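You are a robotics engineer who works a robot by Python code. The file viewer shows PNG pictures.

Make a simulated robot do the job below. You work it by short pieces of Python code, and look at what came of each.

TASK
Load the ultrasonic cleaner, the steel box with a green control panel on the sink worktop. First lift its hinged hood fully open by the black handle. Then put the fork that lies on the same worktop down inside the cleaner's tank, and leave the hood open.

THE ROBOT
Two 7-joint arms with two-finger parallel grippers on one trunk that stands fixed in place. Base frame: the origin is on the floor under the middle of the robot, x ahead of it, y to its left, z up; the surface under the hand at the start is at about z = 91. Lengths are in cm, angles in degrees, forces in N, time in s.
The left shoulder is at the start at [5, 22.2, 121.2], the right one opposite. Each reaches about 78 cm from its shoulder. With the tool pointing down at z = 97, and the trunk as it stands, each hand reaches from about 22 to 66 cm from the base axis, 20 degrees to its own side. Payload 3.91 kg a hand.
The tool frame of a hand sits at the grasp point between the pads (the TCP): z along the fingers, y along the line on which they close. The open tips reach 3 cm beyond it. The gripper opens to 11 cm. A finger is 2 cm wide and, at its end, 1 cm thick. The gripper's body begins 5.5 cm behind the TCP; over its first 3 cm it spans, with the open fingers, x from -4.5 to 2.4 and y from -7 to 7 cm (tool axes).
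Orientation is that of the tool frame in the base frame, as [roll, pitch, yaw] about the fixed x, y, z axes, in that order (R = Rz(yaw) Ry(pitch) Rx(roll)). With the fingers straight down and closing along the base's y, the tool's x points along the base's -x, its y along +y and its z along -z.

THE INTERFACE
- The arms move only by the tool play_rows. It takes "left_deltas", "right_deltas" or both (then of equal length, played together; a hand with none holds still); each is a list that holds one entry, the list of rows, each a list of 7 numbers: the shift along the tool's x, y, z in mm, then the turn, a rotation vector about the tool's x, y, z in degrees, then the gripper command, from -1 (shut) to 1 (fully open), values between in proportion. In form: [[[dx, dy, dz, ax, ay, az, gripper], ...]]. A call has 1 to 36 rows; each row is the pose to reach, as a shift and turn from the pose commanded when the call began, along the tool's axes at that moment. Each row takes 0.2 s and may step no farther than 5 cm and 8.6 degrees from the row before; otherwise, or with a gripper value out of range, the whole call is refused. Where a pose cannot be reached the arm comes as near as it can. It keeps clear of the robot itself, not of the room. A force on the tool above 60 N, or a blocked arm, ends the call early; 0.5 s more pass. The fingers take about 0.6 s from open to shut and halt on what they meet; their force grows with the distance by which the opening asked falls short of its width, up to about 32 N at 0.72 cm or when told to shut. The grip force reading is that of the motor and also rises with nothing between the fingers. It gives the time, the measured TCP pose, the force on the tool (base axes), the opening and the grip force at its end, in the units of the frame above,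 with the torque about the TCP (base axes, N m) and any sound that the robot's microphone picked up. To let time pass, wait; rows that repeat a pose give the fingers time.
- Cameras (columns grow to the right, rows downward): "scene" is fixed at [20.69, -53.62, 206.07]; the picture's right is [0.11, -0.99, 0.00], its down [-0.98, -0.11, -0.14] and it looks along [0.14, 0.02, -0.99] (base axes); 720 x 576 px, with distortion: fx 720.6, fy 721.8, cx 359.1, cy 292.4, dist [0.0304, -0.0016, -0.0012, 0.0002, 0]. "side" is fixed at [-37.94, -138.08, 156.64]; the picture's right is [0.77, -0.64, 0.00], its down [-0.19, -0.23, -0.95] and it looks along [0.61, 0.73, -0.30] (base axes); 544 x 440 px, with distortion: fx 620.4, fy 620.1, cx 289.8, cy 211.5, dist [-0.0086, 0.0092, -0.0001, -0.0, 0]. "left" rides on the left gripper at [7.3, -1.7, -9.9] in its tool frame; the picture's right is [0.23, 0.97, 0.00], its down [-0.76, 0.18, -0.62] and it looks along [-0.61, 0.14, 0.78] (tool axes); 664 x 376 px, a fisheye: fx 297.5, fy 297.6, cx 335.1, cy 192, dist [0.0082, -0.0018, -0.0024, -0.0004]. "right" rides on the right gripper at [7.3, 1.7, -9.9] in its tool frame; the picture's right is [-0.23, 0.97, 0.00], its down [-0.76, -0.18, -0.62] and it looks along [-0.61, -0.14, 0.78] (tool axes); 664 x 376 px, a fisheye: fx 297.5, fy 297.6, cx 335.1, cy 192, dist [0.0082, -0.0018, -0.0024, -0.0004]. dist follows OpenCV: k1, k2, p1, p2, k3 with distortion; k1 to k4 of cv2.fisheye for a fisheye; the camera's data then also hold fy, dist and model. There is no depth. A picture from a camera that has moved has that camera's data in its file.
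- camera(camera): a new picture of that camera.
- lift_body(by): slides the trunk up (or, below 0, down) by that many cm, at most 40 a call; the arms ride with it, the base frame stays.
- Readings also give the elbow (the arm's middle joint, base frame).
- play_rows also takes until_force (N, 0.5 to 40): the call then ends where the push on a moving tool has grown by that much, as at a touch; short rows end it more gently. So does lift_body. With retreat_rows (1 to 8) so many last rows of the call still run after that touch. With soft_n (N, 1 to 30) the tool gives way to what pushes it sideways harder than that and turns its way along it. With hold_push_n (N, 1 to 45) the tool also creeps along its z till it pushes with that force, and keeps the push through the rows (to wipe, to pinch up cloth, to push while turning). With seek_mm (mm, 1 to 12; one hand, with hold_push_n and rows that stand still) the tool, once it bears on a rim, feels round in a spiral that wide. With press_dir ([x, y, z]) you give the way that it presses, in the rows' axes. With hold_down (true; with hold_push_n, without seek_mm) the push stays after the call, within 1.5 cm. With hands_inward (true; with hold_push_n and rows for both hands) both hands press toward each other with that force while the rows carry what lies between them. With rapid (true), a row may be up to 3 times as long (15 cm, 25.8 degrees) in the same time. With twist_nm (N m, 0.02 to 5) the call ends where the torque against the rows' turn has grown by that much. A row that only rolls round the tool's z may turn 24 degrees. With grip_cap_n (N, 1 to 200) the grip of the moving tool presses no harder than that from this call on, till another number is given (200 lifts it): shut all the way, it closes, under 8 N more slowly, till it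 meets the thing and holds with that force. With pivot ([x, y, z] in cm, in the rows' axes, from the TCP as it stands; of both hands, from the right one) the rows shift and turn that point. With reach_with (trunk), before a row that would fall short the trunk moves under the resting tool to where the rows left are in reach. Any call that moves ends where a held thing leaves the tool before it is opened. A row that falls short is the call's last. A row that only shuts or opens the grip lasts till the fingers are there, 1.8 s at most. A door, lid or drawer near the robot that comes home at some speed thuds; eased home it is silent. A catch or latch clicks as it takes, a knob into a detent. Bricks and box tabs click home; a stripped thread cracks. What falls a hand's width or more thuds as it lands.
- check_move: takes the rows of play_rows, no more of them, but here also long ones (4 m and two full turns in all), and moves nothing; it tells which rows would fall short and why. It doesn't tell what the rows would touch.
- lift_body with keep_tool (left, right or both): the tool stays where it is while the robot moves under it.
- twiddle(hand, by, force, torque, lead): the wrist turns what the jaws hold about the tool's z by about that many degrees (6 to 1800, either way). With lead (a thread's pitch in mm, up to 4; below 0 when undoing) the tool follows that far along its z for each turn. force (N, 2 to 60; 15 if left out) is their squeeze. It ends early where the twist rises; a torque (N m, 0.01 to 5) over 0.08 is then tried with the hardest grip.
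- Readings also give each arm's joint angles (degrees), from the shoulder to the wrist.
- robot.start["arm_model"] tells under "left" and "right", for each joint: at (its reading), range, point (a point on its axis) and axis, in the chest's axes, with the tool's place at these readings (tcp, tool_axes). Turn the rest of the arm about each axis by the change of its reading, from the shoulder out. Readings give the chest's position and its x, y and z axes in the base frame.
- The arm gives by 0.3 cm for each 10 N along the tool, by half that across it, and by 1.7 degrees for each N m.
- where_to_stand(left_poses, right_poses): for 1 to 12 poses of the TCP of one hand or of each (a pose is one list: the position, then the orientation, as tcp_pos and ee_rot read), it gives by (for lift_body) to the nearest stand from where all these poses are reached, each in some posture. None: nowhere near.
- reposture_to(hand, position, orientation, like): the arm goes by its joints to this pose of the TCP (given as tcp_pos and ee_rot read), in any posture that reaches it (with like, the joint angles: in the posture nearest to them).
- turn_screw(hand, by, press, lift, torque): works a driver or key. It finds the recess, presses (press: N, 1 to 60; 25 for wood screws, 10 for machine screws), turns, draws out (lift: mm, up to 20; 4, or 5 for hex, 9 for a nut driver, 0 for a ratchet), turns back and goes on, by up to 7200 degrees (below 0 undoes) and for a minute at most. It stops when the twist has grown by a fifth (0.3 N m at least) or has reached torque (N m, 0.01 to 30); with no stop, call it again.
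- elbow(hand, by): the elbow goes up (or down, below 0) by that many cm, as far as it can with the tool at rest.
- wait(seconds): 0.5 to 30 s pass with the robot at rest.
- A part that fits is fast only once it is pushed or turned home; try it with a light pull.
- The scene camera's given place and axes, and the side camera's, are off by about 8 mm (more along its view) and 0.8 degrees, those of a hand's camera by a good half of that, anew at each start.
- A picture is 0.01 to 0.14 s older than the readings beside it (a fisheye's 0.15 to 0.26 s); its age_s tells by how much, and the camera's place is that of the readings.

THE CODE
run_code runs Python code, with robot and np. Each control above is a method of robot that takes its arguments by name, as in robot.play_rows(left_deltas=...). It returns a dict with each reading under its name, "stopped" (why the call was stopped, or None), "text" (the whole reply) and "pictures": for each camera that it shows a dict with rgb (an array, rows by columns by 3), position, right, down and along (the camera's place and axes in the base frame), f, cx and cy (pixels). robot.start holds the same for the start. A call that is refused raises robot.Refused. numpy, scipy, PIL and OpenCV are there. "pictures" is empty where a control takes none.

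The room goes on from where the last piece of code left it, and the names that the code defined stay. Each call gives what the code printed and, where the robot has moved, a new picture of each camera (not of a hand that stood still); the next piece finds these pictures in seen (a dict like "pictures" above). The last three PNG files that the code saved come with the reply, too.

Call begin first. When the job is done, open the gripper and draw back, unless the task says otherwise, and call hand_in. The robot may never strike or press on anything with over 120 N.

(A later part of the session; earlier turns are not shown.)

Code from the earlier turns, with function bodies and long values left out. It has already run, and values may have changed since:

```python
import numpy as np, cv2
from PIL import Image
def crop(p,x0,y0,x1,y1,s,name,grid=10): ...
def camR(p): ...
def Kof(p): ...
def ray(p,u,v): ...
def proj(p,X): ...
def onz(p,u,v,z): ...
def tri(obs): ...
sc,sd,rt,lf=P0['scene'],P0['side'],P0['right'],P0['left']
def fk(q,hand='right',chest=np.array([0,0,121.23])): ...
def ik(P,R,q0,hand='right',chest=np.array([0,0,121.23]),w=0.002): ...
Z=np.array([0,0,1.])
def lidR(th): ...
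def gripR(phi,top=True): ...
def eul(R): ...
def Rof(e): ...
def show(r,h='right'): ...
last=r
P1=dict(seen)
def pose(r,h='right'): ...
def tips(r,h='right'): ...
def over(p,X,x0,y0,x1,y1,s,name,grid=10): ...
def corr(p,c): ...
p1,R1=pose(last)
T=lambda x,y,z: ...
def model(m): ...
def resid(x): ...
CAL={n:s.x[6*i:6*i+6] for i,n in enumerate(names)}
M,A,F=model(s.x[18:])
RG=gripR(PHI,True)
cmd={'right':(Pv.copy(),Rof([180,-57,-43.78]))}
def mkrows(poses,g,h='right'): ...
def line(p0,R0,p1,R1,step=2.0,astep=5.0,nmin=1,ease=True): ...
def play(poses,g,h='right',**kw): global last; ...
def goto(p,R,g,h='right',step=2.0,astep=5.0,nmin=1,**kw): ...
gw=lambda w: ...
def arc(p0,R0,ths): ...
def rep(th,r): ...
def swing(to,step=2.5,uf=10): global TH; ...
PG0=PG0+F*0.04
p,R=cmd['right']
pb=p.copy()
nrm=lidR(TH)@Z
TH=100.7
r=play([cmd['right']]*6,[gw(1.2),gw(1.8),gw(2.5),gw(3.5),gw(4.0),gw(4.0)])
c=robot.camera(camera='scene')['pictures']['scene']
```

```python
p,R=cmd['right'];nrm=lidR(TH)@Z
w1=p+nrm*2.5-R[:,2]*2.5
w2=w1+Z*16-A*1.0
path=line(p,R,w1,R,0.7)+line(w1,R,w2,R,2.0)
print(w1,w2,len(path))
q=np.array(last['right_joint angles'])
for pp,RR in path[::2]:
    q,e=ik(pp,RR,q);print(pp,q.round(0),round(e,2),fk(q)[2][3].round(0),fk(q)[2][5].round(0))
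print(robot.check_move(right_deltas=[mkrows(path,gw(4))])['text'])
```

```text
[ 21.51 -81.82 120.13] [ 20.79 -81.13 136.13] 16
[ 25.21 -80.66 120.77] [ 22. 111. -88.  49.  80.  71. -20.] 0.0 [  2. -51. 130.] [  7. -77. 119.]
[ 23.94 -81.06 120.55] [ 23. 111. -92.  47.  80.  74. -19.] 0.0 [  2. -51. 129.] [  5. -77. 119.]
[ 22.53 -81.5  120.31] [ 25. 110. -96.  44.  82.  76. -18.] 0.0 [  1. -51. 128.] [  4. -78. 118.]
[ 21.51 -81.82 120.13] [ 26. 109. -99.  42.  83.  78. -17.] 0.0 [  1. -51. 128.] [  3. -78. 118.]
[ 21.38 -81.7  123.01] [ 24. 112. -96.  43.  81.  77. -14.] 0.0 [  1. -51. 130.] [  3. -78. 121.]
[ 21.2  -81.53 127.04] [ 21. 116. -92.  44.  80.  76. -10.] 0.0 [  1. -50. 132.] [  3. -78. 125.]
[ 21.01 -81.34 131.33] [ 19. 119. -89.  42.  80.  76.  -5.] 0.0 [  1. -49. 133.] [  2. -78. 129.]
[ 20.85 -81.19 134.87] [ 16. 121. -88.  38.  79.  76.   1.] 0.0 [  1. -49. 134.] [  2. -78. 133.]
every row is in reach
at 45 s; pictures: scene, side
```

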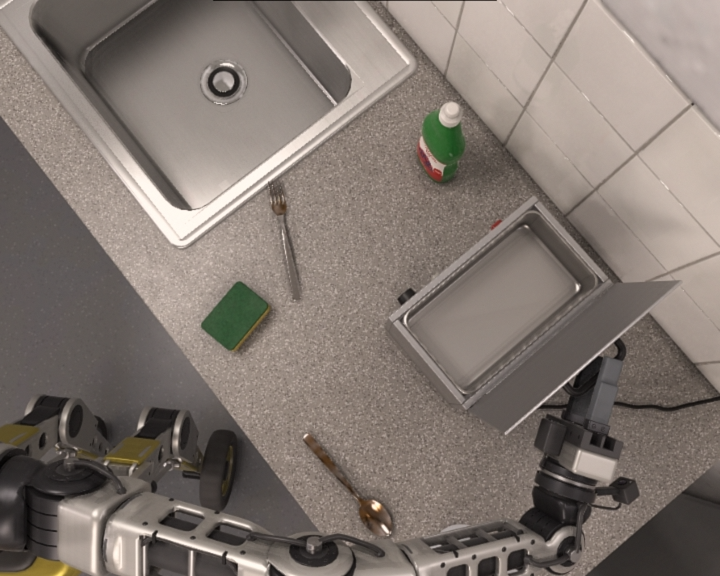

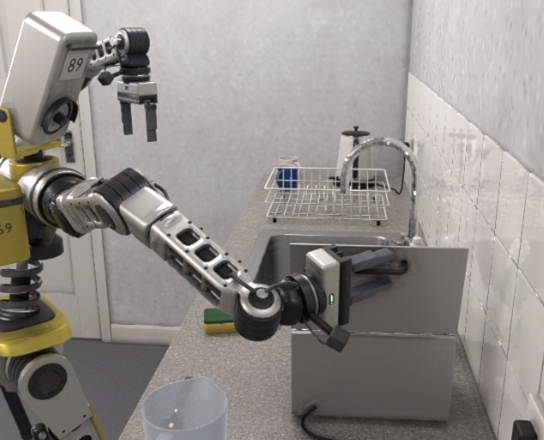

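```python
r=goto(w1,R,gw(4),step=0.7,until_force=5)
if not r['stopped']: r=goto(w2,R,gw(4),step=1.5)
```

```text
t 47.6 stopped None pos [21.48, -81.89, 120.19] rot [-84.1, 9.0, -100.2] F [1.1, 0.8, 0.1] T [-0.03, -0.03, 0.0] w 3.99 gf 0.1 q [26.6, 108.5, -99.1, 41.5, 82.2, 77.7, -15.9] el [1.37, -51.14, 127.67] chest [-0.02, 0.1, 121.2]
["right joints allow a turn about the tool's z of: [180.0, -150.0]"]
t 50.3 stopped None pos [20.84, -81.2, 136.01] rot [-84.3, 9.0, -100.3] F [0.0, -0.4, 0.3] T [-0.01, 0.03, -0.01] w 3.99 gf 0.1 q [16.1, 121.2, -86.2, 35.8, 77.4, 76.0, 3.8] el [1.12, -48.52, 134.26] chest [-0.07, -0.06, 121.02]
["right joints allow a turn about the tool's z of: [170.0, -180.0]"]
at 50 s; pictures: scene, right, side
```

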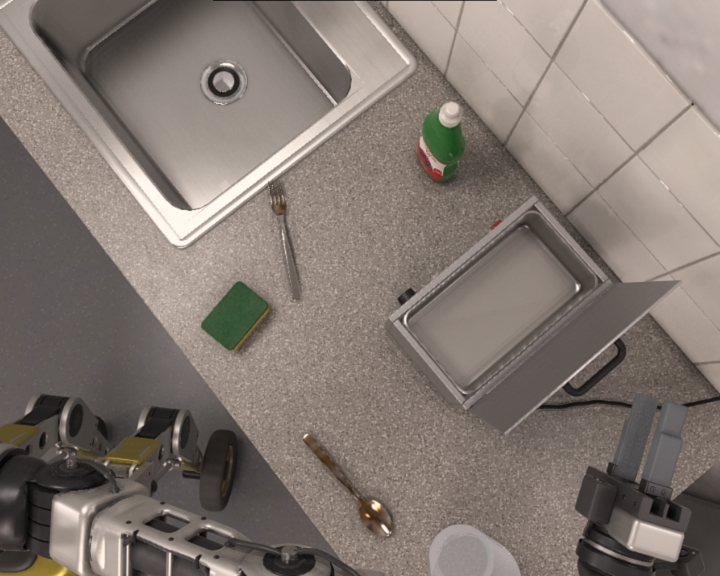

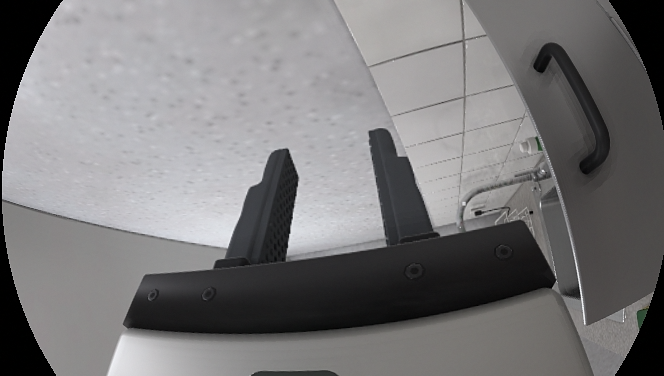

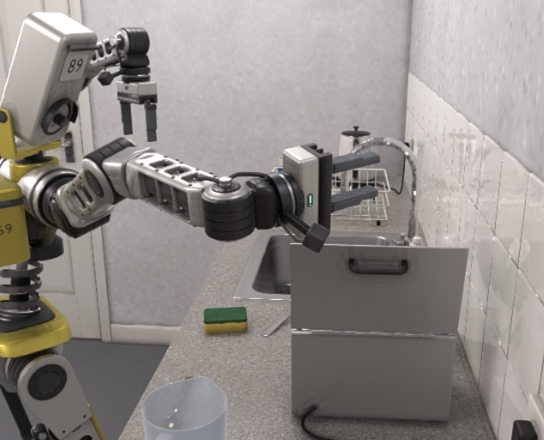

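```python
def downR(head,tilt=0,camnear=True):
    d=np.array([np.cos(np.radians(head)),np.sin(np.radians(head)),0]);t=np.radians(tilt)
    z=-Z*np.cos(t)+d*np.sin(t);x=(d*np.cos(t)+Z*np.sin(t))*(-1 if camnear else 1)
    return np.c_[x,np.cross(z,x),z]
C0=np.array([36.1,-70.99,0])
for near in (True,False):
  for tilt in (0,10):
    for q0 in ([30,110,-40,70,-60,70,-100],[30,110,-40,70,-60,70,80],[30,60,20,70,40,-70,0]):
        q=np.array(q0,float);print(near,tilt,q0)
        for P,hd in [([44,-39,110],17.6),([44,-39,94],17.6),([42,-45,116],0),(C0-A*2+Z*114,-43.6),(C0-A*2+Z*100,-43.6)]:
            q,e=ik(np.array(P,float),downR(hd,tilt,near),q);print('    ',np.array(P),q.round(0),round(e,2),fk(q)[2][3].round(0))
```

```text
True 0 [30, 110, -40, 70, -60, 70, -100]
     [ 44 -39 110] [  88.   68.  -72.   95.  -90.  106. -169.] 1.13 [ 18. -49. 121.]
     [ 44 -39  94] [  96.   67. -114.   95.  -90.   72. -169.] 0.97 [ 18. -49. 122.]
     [ 42 -45 116] [ 120.   72. -102.   86.  -82.  107. -166.] 0.0 [ 15. -50. 126.]
     [ 34.65 -69.61 114.  ] [ 134.   76. -124.   46.  -90.  102. -169.] 1.57 [ 12. -51. 126.]
     [ 34.65 -69.61 100.  ] [  83.   81.  -86.   48.  -89.   86. -169.] 0.8 [ 12. -51. 121.]
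True 0 [30, 110, -40, 70, -60, 70, 80]
     [ 44 -39 110] [-28. 144.   2.  93. -38.  61. 167.] 0.0 [ 18. -40. 142.]
     [ 44 -39  94] [-51. 143.   3.  93. -42.  38. 169.] 0.0 [ 25. -40. 135.]
     [ 42 -45 116] [-20. 144.  -8.  85. -31.  70. 169.] 0.77 [ 15. -40. 143.]
     [ 34.65 -69.61 114.  ] [-41. 129. -29.  34. -11.  85. 169.] 0.0 [ 18. -46. 134.]
     [ 34.65 -69.61 100.  ] [-55. 124. -22.  43.  -9.  66. 169.] 0.0 [ 19. -47. 129.]
True 0 [30, 60, 20, 70, 40, -70, 0]
     [ 44 -39 110] [  74.   65.  -53.   93.   84. -112.    7.] 0.0 [ 19. -48. 118.]
     [ 44 -39  94] [ 56.  66. -61.  93.  77. -88.   6.] 0.0 [ 17. -49. 114.]
     [ 42 -45 116] [ 103.   72.  -81.   86.   93. -112.   15.] 0.0 [ 16. -50. 124.]
     [ 34.65 -69.61 114.  ] [ 110.   73.  -87.   35.   75. -107.    3.] 0.0 [ 15. -50. 125.]
     [ 34.65 -69.61 100.  ] [ 88.  79. -93.  43.  94. -86.   8.] 0.0 [ 13. -51. 121.]
True 10 [30, 110, -40, 70, -60, 70, -100]
     [ 44 -39 110] [  87.   74.  -72.  102.  -90.   95. -169.] 1.0 [ 15. -50. 121.]
     [ 44 -39  94] [ 108.   71. -129.  100.  -90.   58. -169.] 0.47 [ 16. -50. 124.]
     [ 42 -45 116] [ 134.   77. -116.   94.  -82.   96. -164.] 0.0 [ 12. -51. 126.]
     [ 34.65 -69.61 114.  ] [ 136.   83. -118.   54.  -98.   97. -168.] 0.0 [ 10. -52. 125.]
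     [ 34.65 -69.61 100.  ] [ 121.   88. -129.   60.  -88.   74. -164.] 0.0 [  8. -52. 122.]
True 10 [30, 110, -40, 70, -60, 70, 80]
     [ 44 -39 110] [-22. 144.  -5. 100. -34.  48. 163.] 0.0 [ 16. -40. 143.]
     [ 44 -39  94] [-47. 142.  -3.  99. -38.  24. 164.] 0.0 [ 24. -40. 136.]
     [ 42 -45 116] [-12. 144. -13.  93. -31.  58. 169.] 0.55 [ 12. -40. 144.]
     [ 34.65 -69.61 114.  ] [-28. 135. -40.  54.  -8.  65. 169.] 0.0 [ 16. -44. 138.]
     [ 34.65 -69.61 100.  ] [-42. 126. -32.  60.  -8.  47. 169.] 0.0 [ 18. -47. 133.]
True 10 [30, 60, 20, 70, 40, -70, 0]
     [ 44 -39 110] [  52.   63.  -25.  100.   76. -112.    6.] 0.0 [ 18. -48. 114.]
     [ 44 -39  94] [ 30.  64. -29.  99.  68. -87.   3.] 0.0 [ 13. -49. 110.]
     [ 42 -45 116] [  72.   74.  -42.   94.   84. -112.   16.] 0.0 [ 15. -50. 120.]
     [ 34.65 -69.61 114.  ] [  76.   81.  -43.   54.   65. -105.   10.] 0.0 [ 11. -51. 121.]
     [ 34.65 -69.61 100.  ] [ 56.  88. -59.  60.  88. -77.  16.] 0.0 [  8. -52. 120.]
False 0 [30, 110, -40, 70, -60, 70, -100]
     [ 44 -39 110] [-28. 144.   2.  93. -38.  61. -13.] 0.0 [ 18. -40. 142.]
     [ 44 -39  94] [-51. 143.   3.  93. -42.  39. -11.] 0.0 [ 25. -40. 135.]
     [ 42 -45 116] [-19. 144.  -7.  86. -33.  70.  -8.] 0.0 [ 15. -40. 143.]
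     [ 34.65 -69.61 114.  ] [-38. 124. -12.  34. -31.  87.  -5.] 0.0 [ 16. -47. 133.]
     [ 34.65 -69.61 100.  ] [-52. 118.  -7.  43. -29.  68.  -4.] 0.0 [ 17. -49. 128.]
False 0 [30, 110, -40, 70, -60, 70, 80]
     [ 44 -39 110] [-30. 133.  14.  93. -52.  69.  -5.] 0.0 [ 17. -44. 138.]
     [ 44 -39  94] [-53. 133.  14.  93. -59.  46.  -1.] 0.0 [ 23. -44. 132.]
     [ 42 -45 116] [-19. 132.   6.  86. -49.  78.   1.] 0.0 [ 14. -44. 140.]
     [ 34.65 -69.61 114.  ] [-37. 119.   2.  34. -46.  90.  -2.] 0.0 [ 15. -48. 132.]
     [ 34.65 -69.61 100.  ] [-52. 113.   6.  43. -43.  71.   0.] 0.0 [ 15. -50. 127.]
False 0 [30, 60, 20, 70, 40, -70, 0]
     [ 44 -39 110] [  83.  -19.   66.   93.  -84. -112.   91.] 0.0 [ 34. -14. 118.]
     [ 44 -39  94] [  62.  -20.   69.   93.  -64. -101.   97.] 0.0 [ 31. -14. 109.]
     [ 42 -45 116] [  94.   -9.   69.   86.  -93. -112.  102.] 0.0 [ 35. -19. 124.]
     [ 34.65 -69.61 114.  ] [ 103.   40.   73.   35.  -88. -103.  148.] 0.0 [ 26. -43. 127.]
     [ 34.65 -69.61 100.  ] [ 84.  37.  87.  43. -82. -91. 144.] 0.0 [ 28. -42. 119.]
False 10 [30, 110, -40, 70, -60, 70, -100]
     [ 44 -39 110] [-22. 144.  -5. 100. -34.  48. -17.] 0.0 [ 16. -40. 143.]
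     [ 44 -39  94] [-47. 142.  -3.  99. -38.  24. -16.] 0.0 [ 24. -41. 136.]
     [ 42 -45 116] [-12. 144. -12.  94. -32.  58.  -9.] 0.0 [ 12. -40. 144.]
     [ 34.65 -69.61 114.  ] [-20. 127. -27.  54. -31.  69.  -1.] 0.0 [ 13. -47. 137.]
     [ 34.65 -69.61 100.  ] [-34. 118. -22.  60. -33.  51.   1.] 0.0 [ 14. -49. 131.]
False 10 [30, 110, -40, 70, -60, 70, 80]
     [ 44 -39 110] [ 67.  71. -46. 100. -96. 102.   8.] 0.0 [ 16. -50. 118.]
     [ 44 -39  94] [  48.   72.  -55.   99. -104.   77.    7.] 0.0 [ 14. -50. 115.]
     [ 42 -45 116] [ 74.  74. -43.  94. -96. 111.  16.] 0.0 [ 14. -50. 120.]
     [ 34.65 -69.61 114.  ] [  77.   81.  -45.   54. -114.  105.   10.] 0.0 [ 11. -51. 121.]
     [ 34.65 -69.61 100.  ] [ 57.  88. -61.  60. -92.  77.  16.] 0.0 [  8. -52. 121.]
False 10 [30, 60, 20, 70, 40, -70, 0]
     [ 44 -39 110] [  83.  -19.   67.  100.  -76. -112.   88.] 0.0 [ 34. -14. 118.]
     [ 44 -39  94] [  59.  -20.   69.   99.  -52. -102.   94.] 0.0 [ 30. -14. 107.]
     [ 42 -45 116] [  92.  -10.   67.   94.  -84. -112.   99.] 0.0 [ 35. -19. 123.]
     [ 34.65 -69.61 114.  ] [ 98.  32.  72.  54. -80. -98. 138.] 0.0 [ 29. -40. 125.]
     [ 34.65 -69.61 100.  ] [ 82.  29.  87.  60. -73. -86. 135.] 0.0 [ 30. -39. 118.]
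at 50 s; pictures: none, as the robot has not moved
```

```python
HD=-43.6
v1=C0-A*5+F*4+Z*136;Rv1=downR(HD,35,False)
path=line(*cmd['right'],v1,Rv1,2.5,5)
print(len(path),robot.check_move(right_deltas=[mkrows(path,gw(4))])['text'])
q=np.array(last['right_joint angles'])
for pp,RR in path[::4]:
    q,e=ik(pp,RR,q);print(pp,q.round(0),round(e,2),fk(q)[2][3].round(0),fk(q)[2][5].round(0))
r=play(path,gw(4))
```

```text
21 every row is in reach
[ 21.23 -80.63 136.13] [ 15. 123. -86.  38.  76.  76.   1.] 0.0 [  1. -48. 135.] [  3. -77. 135.]
[ 23.62 -77.9  136.11] [  7. 129. -84.  43.  71.  78.  -7.] 0.0 [  3. -47. 138.] [  5. -75. 139.]
[ 26.75 -74.33 136.08] [ -3. 139. -82.  50.  64.  77. -17.] 0.0 [  6. -43. 142.] [  9. -72. 144.]
[ 30.1  -70.51 136.05] [  6. 144. -57.  57.  18.  63. -10.] 0.0 [  4. -41. 144.] [ 16. -67. 148.]
[ 33.08 -67.1  136.02] [  8. 144. -37.  63. -21.  61.   4.] 0.0 [  3. -41. 145.] [ 22. -62. 151.]
[ 35.24 -64.65 136.  ] [  5. 144. -25.  66. -41.  66.  10.] 0.0 [  5. -40. 145.] [ 27. -57. 152.]
t 55.0 stopped None pos [35.32, -64.72, 136.07] rot [179.9, -34.9, -43.5] F [0.1, -0.5, 0.9] T [0.01, 0.01, -0.02] w 3.99 gf 0.0 q [2.6, 146.8, -28.9, 65.3, -34.8, 63.7, 7.2] el [5.85, -39.4, 145.56] chest [0.01, -0.04, 121.16]
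["right joints allow a turn about the tool's z of: [160.0, -190.0]"]
at 55 s; pictures: scene, right, side
```

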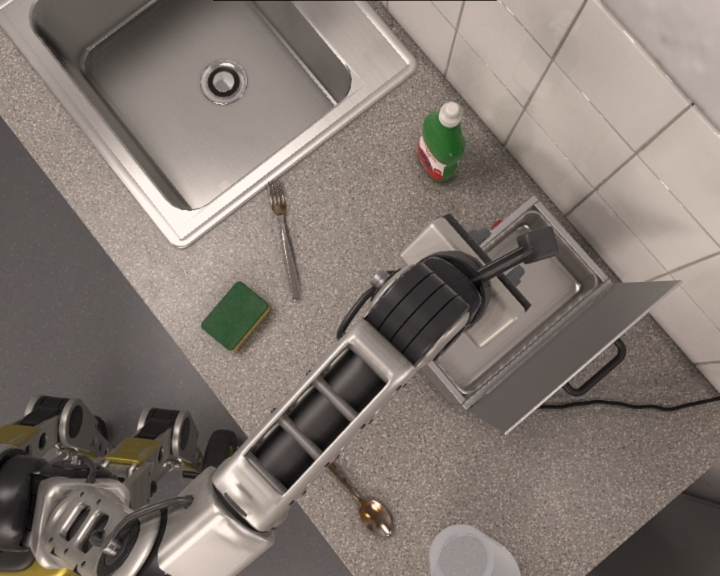

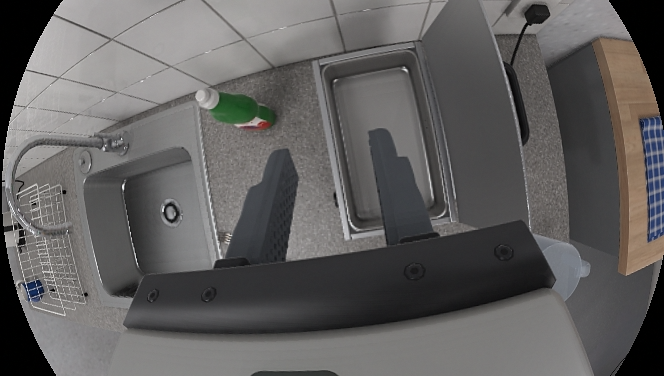

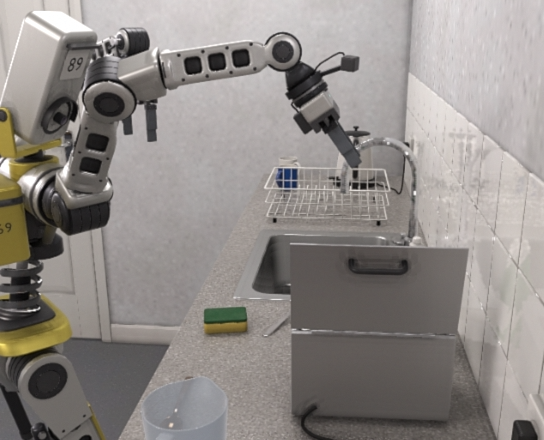

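```python
PA=dict(seen)
r=goto(C0-A*3+F*2+Z*118,downR(HD,20,False),1,step=2)
PB={'right':robot.camera(camera='right')['pictures']['right']}
crop(PA['right'],290,20,500,260,4,'a.png')
crop(PB['right'],200,0,520,280,4,'b.png')
```

```text
t 57.4 stopped None pos [35.19, -67.51, 118.1] rot [179.8, -19.9, -43.5] F [-0.6, 0.2, -1.0] T [-0.04, -0.02, 0.0] w 10.99 gf 0.0 q [0.3, 125.6, -24.9, 69.7, -53.0, 64.2, 14.0] el [6.56, -46.58, 137.9] chest [0.05, 0.01, 121.25]
["right joints allow a turn about the tool's z of: [180.0, -190.0]"]
at 57 s; pictures: scene, right, side, a.png, b.png
```

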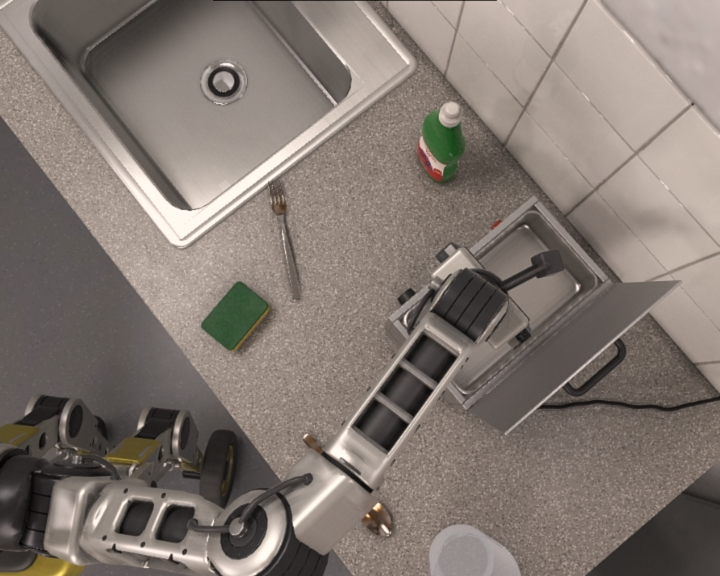

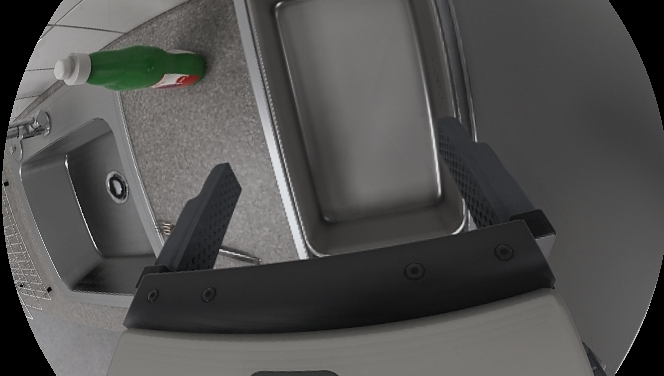

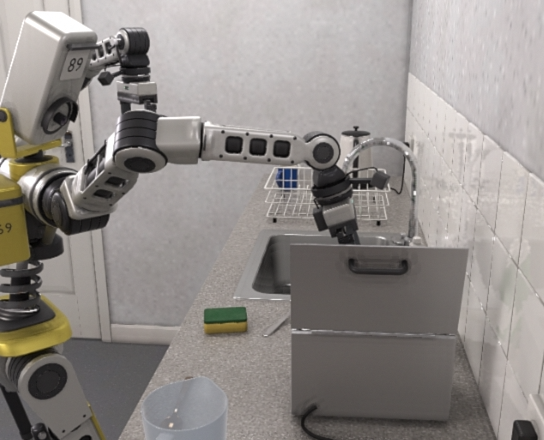

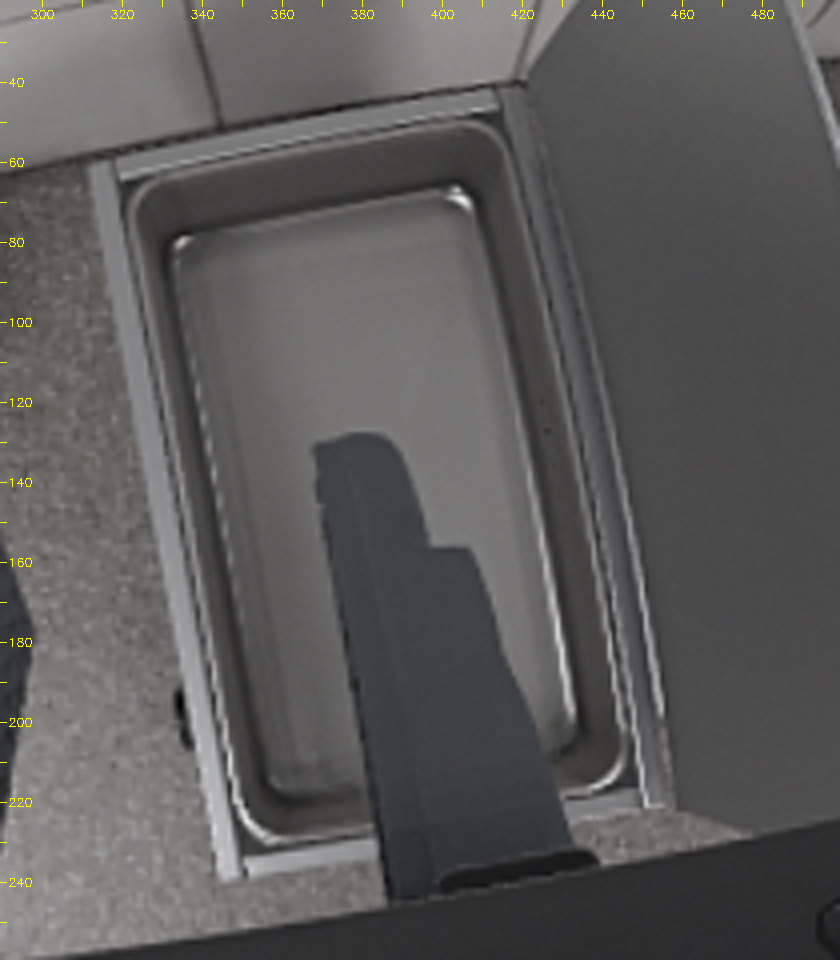

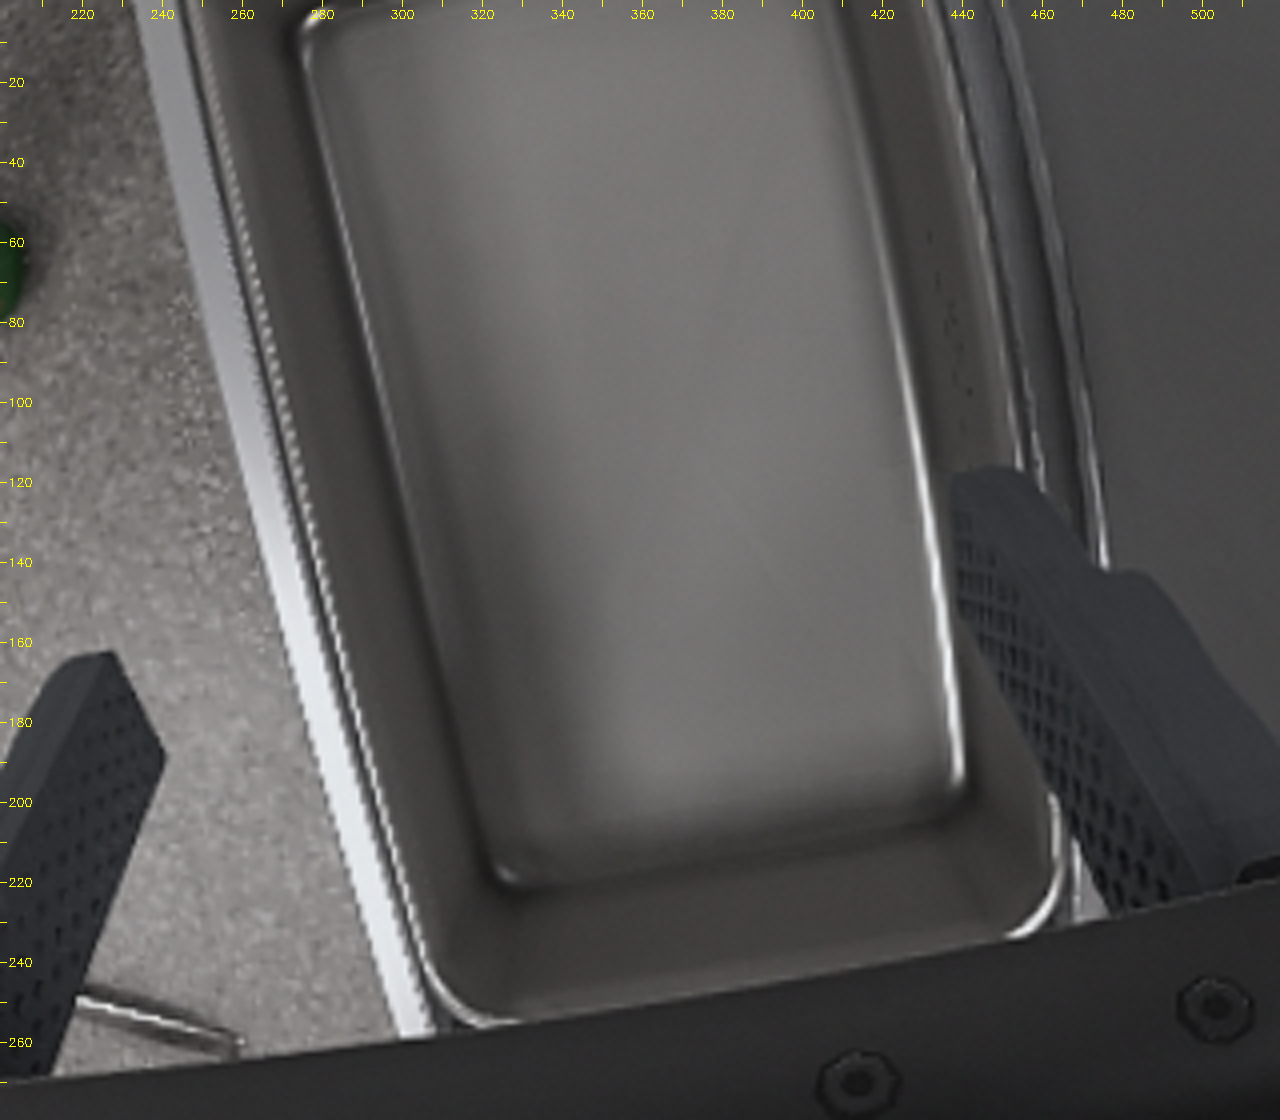

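```python
sC=corr(sc,CAL['scene']);a_=corr(PA['right'],CAL['right']);b_=corr(PB['right'],CAL['right'])
loc=lambda X:np.array([(X-C0)@A,(X-C0)@F,X[2]])
for n,o in {'farFront':[(sC,525,226),(a_,334,79.5),(b_,276,4)],'farBack':[(sC,578,287),(a_,405.5,68)],'nearFront':[(a_,359,217),(b_,326,219),(sC,410,325)],'nearBack':[(a_,432,206),(b_,440,201),(sC,463,386)]}.items():
    X,e=tri(o);print(n,loc(X),e)
for uv in [(258,50),(280,140),(299,220),(380,245),(434,20),(452,110),(463,210)]: print('rim',uv,loc(onz(b_,*uv,107)))
for uv in [(365,57),(323,90),(430,120),(370,229)]: print('rimA',uv,loc(onz(a_,*uv,107)))
p,R=pose(last)
def body(hw): return np.array([p+R@np.array([x,y,z]) for x in(-4.5,2.4) for y in(-hw,hw) for z in(-5.5,-8.5)])
p,R=p1,R1
over(corr(P1['scene'],CAL['scene']),np.r_[body(7),body(6)],340,230,510,390,6,'a.png')
over(corr(P1['side'],CAL['side']),np.r_[body(7),body(6)],230,130,360,250,7,'b.png')
```

```text
farFront [ 10.95   5.5  102.94] [0.11 0.12 0.13]
farBack [ 10.37  -5.91 104.1 ] [0.09 0.09]
nearFront [-11.06   5.61 102.18] [0.14 0.22 0.22]
nearBack [-11.16  -6.   102.61] [0.3  0.15 0.16]
rim (258, 50) [  6.     6.94 107.  ]
rim (280, 140) [ -1.52   6.92 107.  ]
rim (299, 220) [ -8.58   7.14 107.  ]
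rim (380, 245) [-12.23   0.67 107.  ]
rim (434, 20) [  5.45  -6.88 107.  ]
rim (452, 110) [ -1.77  -6.93 107.  ]
rim (463, 210) [-10.35  -7.01 107.  ]
rimA (365, 57) [ 12.11   0.01 107.  ]
rimA (323, 90) [  8.4    6.95 107.  ]
rimA (430, 120) [  1.19  -7.15 107.  ]
rimA (370, 229) [-12.45   4.05 107.  ]
at 57 s; pictures: a.png, b.png
```

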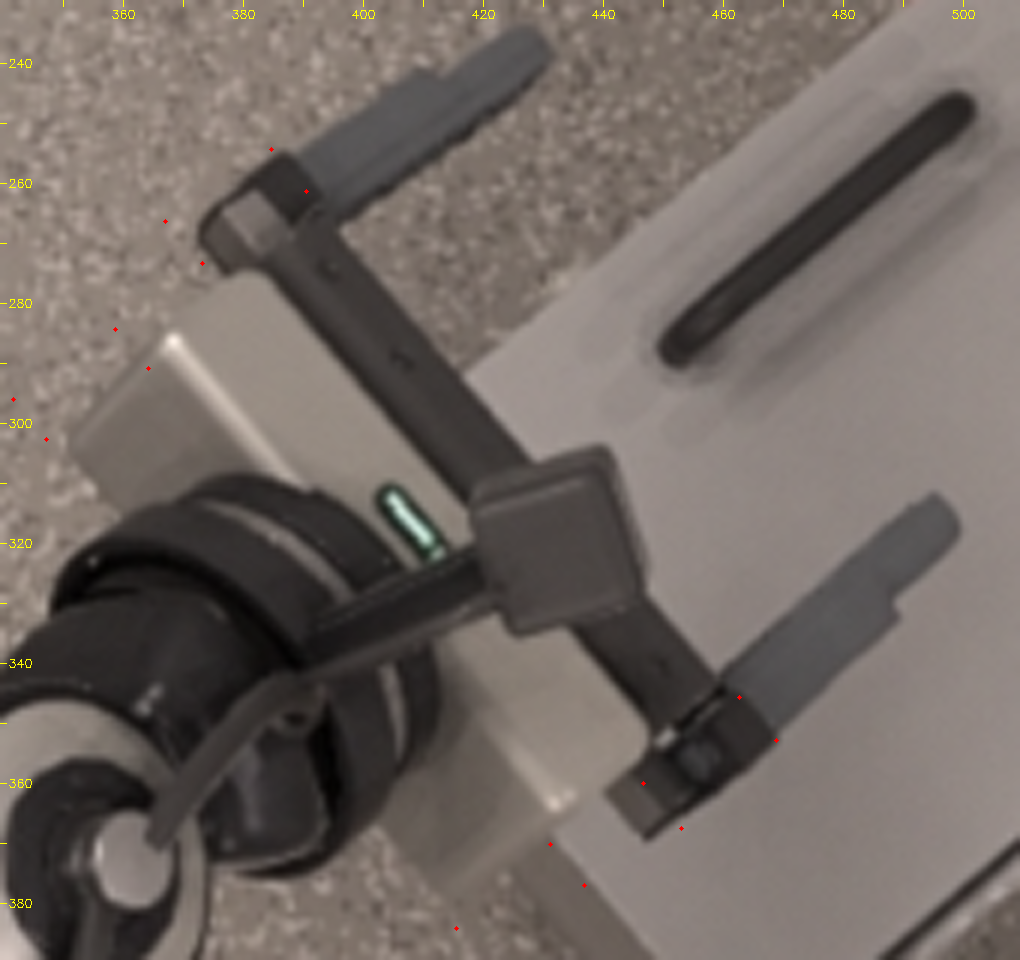

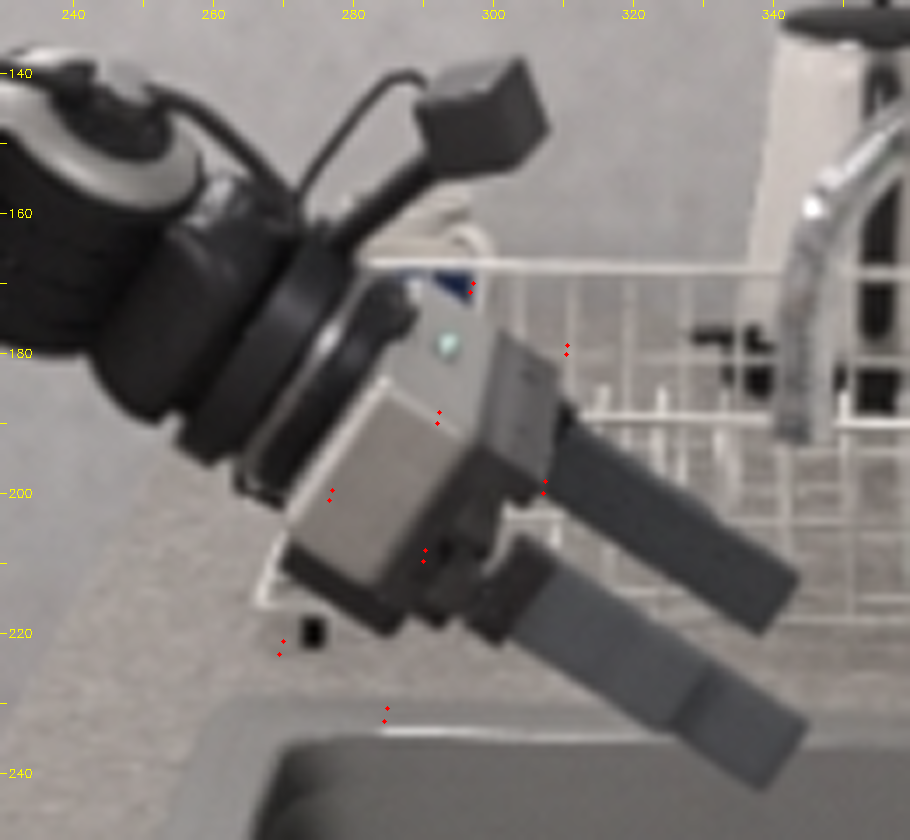

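```python
FH=17.6
r=goto([42,-48,118],downR(-10,15,False),gw(4.5),step=2.5)
r=goto([43.5,-39,103],downR(FH,10,False),gw(4.5),step=2)
PF1=robot.camera(camera='right')['pictures']['right']
crop(PF1,220,0,460,290,4,'a.png')
```

```text
t 59.7 stopped None pos [42.02, -48.06, 118.02] rot [180.0, -14.7, -10.0] F [-1.0, -0.9, 0.7] T [-0.01, 0.02, 0.0] w 5.61 gf 0.0 q [-5.2, 131.5, -5.6, 92.3, -50.6, 64.5, 8.6] el [8.66, -44.76, 140.43] chest [0.05, 0.01, 121.25]
["right joints allow a turn about the tool's z of: [170.0, -190.0]"]
t 62.0 stopped None pos [43.37, -39.16, 103.05] rot [179.9, -9.9, 17.7] F [-0.8, -0.5, 1.6] T [-0.01, 0.01, 0.02] w 4.49 gf 0.1 q [-29.7, 128.6, 5.4, 103.4, -59.3, 47.0, -1.3] el [15.94, -45.5, 136.51] chest [0.05, 0.01, 121.26]
["right joints allow a turn about the tool's z of: [190.0, -180.0]"]
at 62 s; pictures: scene, right, side, a.png
```

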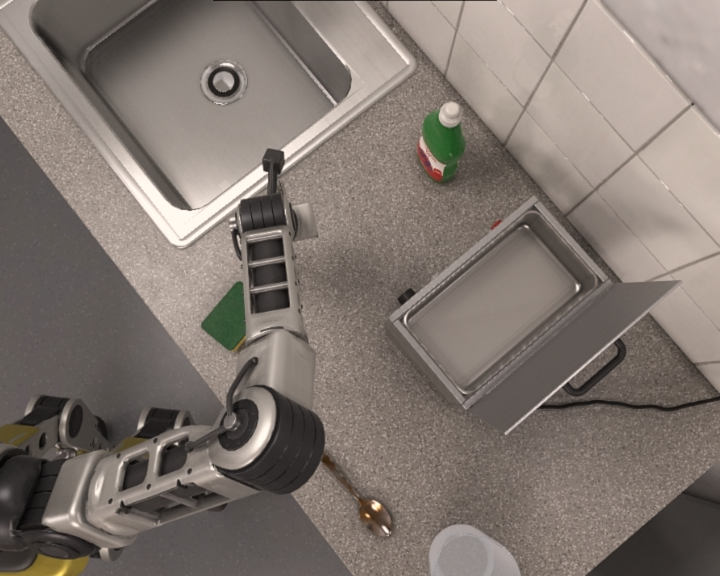

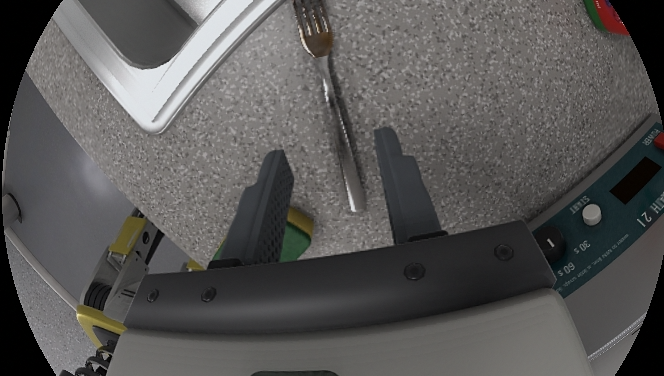

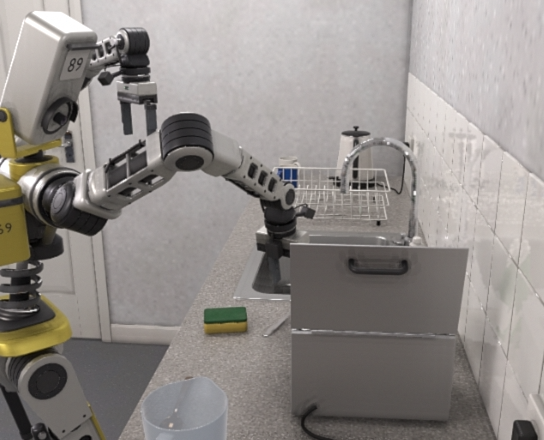

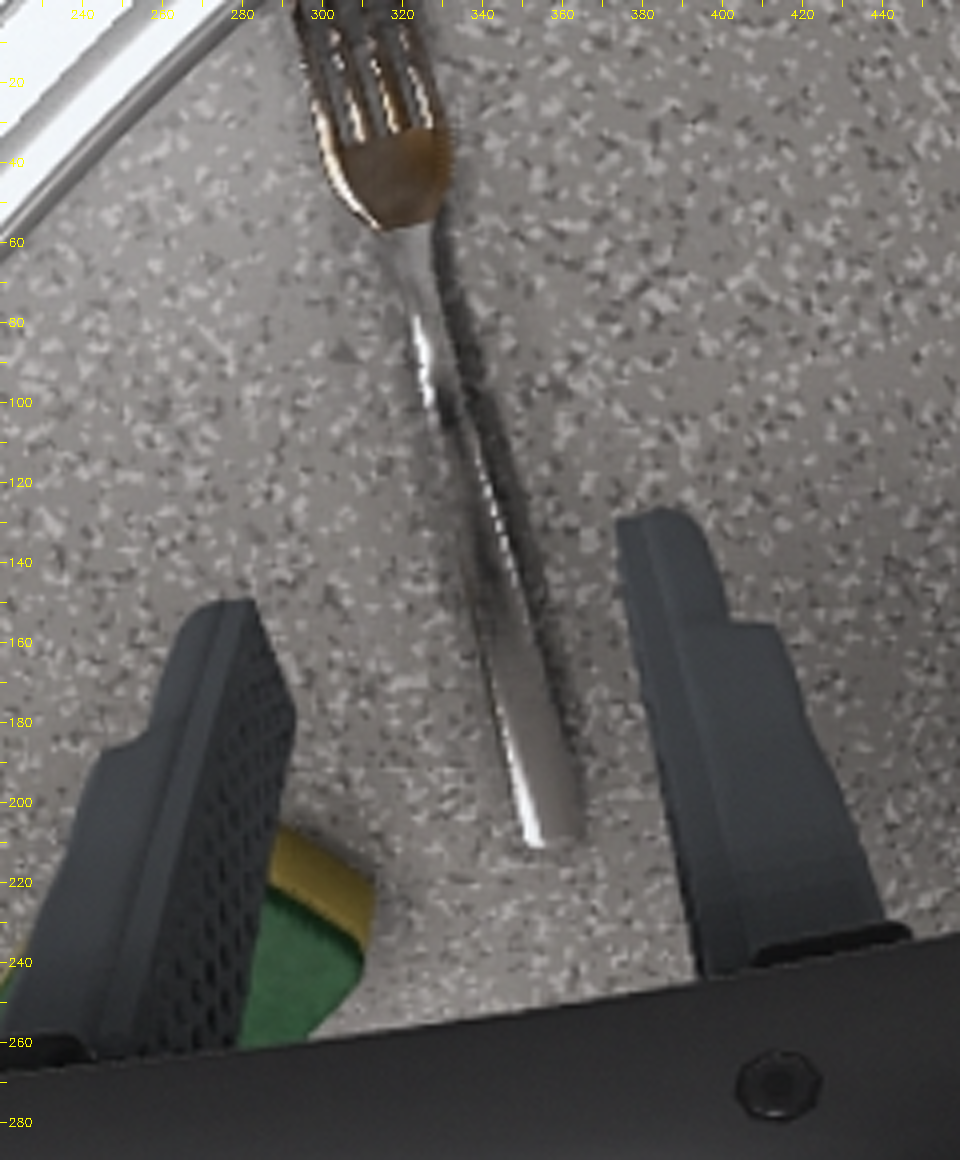

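```python
D=np.array([np.cos(np.radians(FH)),np.sin(np.radians(FH)),0]);Lft=np.cross(Z,D)
r=goto(np.array([43.5,-39,103])+Lft*6+D*2,downR(FH,10,False),gw(4.5),step=2)
robot.wait(seconds=0.5)
PF2=robot.camera(camera='right')['pictures']['right']
f1=corr(PF1,CAL['right']);f2=corr(PF2,CAL['right'])
def ortho(p,z,c=np.array([44.5,-38.6,0]),hw=12,hh=6,s=40):
    u,v=np.meshgrid(np.arange(-hw,hw,1/s),np.arange(-hh,hh,1/s))
    X=c+u[...,None]*D-v[...,None]*Lft+Z*z
    m=proj(p,X.reshape(-1,3)).reshape(*u.shape,2).astype(np.float32)
    return cv2.remap(p['rgb'],m[...,0],m[...,1],cv2.INTER_CUBIC)
best=[]
for z in np.arange(89.5,92.5,0.1):
    a=ortho(f1,z,s=20).mean(2)[40:100,200:300];b=ortho(f2,z,s=20).mean(2)[34:106,194:306]
    m=cv2.matchTemplate(b.astype(np.float32),a.astype(np.float32),cv2.TM_CCOEFF_NORMED)
    best.append((round(z,1),round(float(m[6,6]),2),round(float(m.max()),2),np.unravel_index(m.argmax(),m.shape)))
print(sorted(best,key=lambda t:-t[1])[:4])
zt=sorted(best,key=lambda t:-t[1])[0][0]
im=np.vstack([ortho(f1,zt),ortho(f2,zt)])
for y in (240,720):
    for x in range(0,960,40): cv2.line(im,(x,y-3),(x,y+3),(255,0,0),1)
Image.fromarray(im).save('a.png')
crop(PF2,330,0,570,290,4,'b.png')
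```

```text
t 63.3 stopped None pos [43.49, -32.69, 102.93] rot [179.9, -9.6, 17.6] F [0.0, 0.9, -0.3] T [0.03, 0.02, 0.02] w 4.49 gf 0.0 q [-33.5, 135.1, 11.7, 109.1, -60.8, 44.3, 10.9] el [18.35, -42.76, 137.87] chest [-0.13, -0.0, 121.14]
["right joints allow a turn about the tool's z of: [170.0, -190.0]"]
[(np.float64(91.4), 0.53, 0.6, (np.int64(6), np.int64(7))), (np.float64(91.3), 0.52, 0.6, (np.int64(7), np.int64(7))), (np.float64(91.2), 0.5, 0.6, (np.int64(7), np.int64(7))), (np.float64(91.5), 0.5, 0.61, (np.int64(6), np.int64(8)))]
at 64 s; pictures: scene, right, side, a.png, b.png
```

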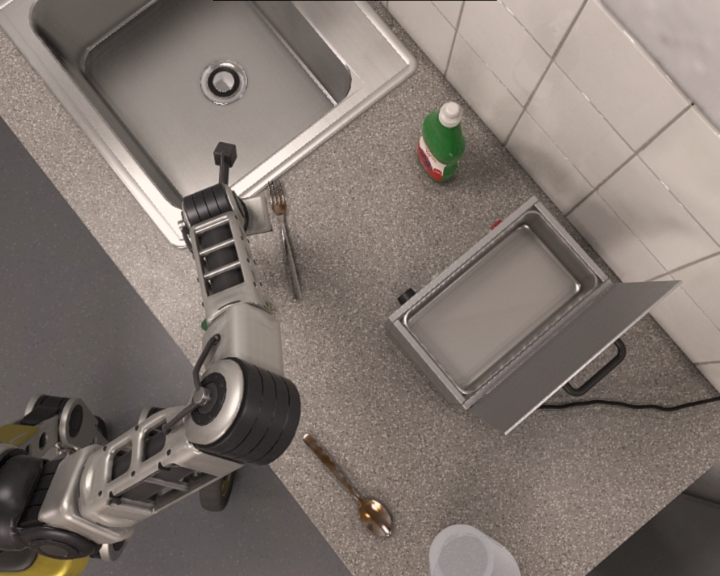

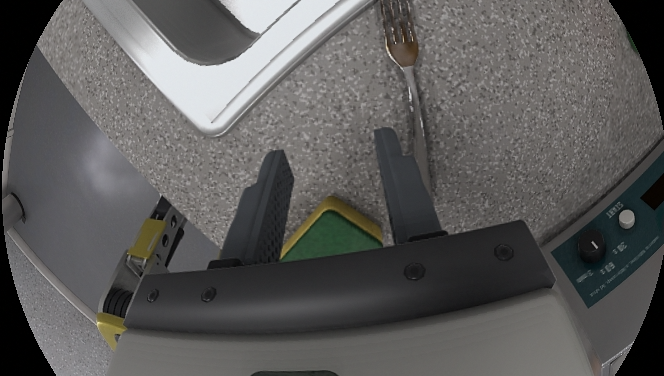

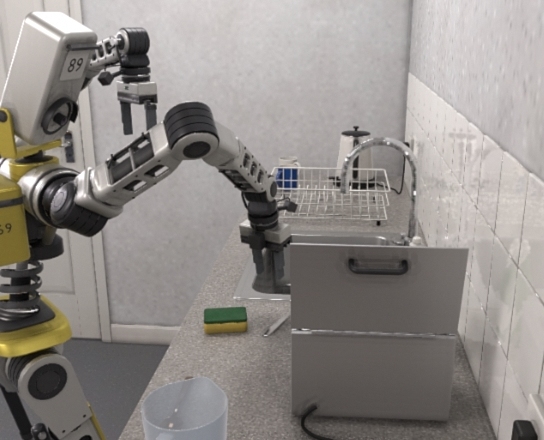

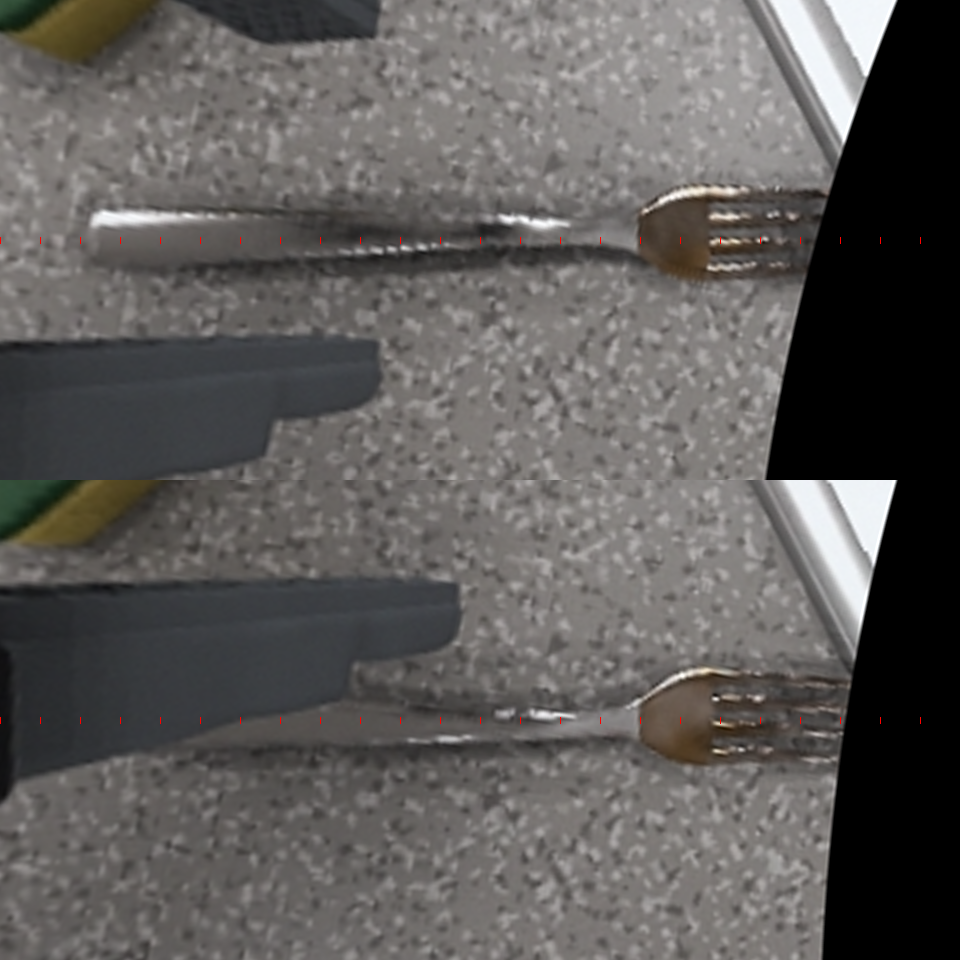

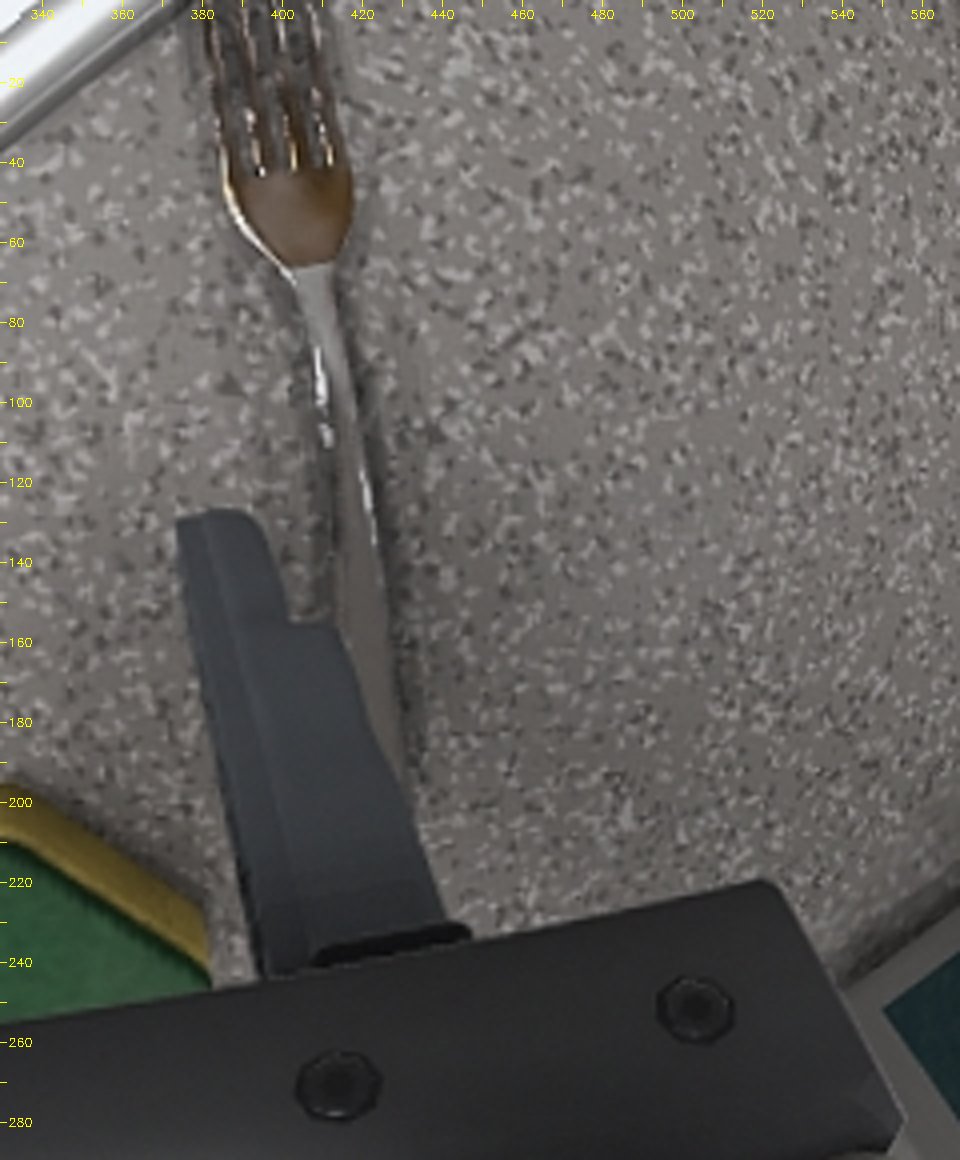

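```python
FH=18.2;RF=downR(FH,5,False)
GF=np.array([44.5,-38.6,0])-D*0.6+Lft*0.17
r=goto(GF+Z*98,RF,gw(3.2),step=1.5)
r=goto(GF+Z*95.3,RF,gw(3.2),step=0.6,until_force=4)
c=robot.camera(camera='right')['pictures']['right']
over(corr(c,CAL['right']),np.array([GF+Z*92,GF+Z*91.2]),220,0,460,290,4,'a.png')
```

```text
t 65.3 stopped None pos [43.85, -38.65, 97.93] rot [-179.9, -5.0, 18.1] F [0.1, -0.1, 0.0] T [-0.01, 0.01, 0.0] w 3.21 gf 0.0 q [-43.0, 130.5, 11.1, 98.7, -60.2, 46.2, -0.4] el [19.84, -44.79, 133.86] chest [-0.12, -0.02, 121.14]
["right joints allow a turn about the tool's z of: [190.0, -180.0]"]
t 66.8 stopped None pos [43.83, -38.68, 95.25] rot [179.9, -4.8, 18.0] F [-0.2, -0.5, 0.0] T [0.01, 0.01, 0.0] w 3.21 gf 0.1 q [-47.8, 131.1, 11.5, 97.8, -61.3, 42.3, 0.3] el [20.83, -44.38, 132.99] chest [-0.12, -0.01, 121.14]
["right joints allow a turn about the tool's z of: [190.0, -180.0]"]
at 67 s; pictures: scene, right, side, a.png
```

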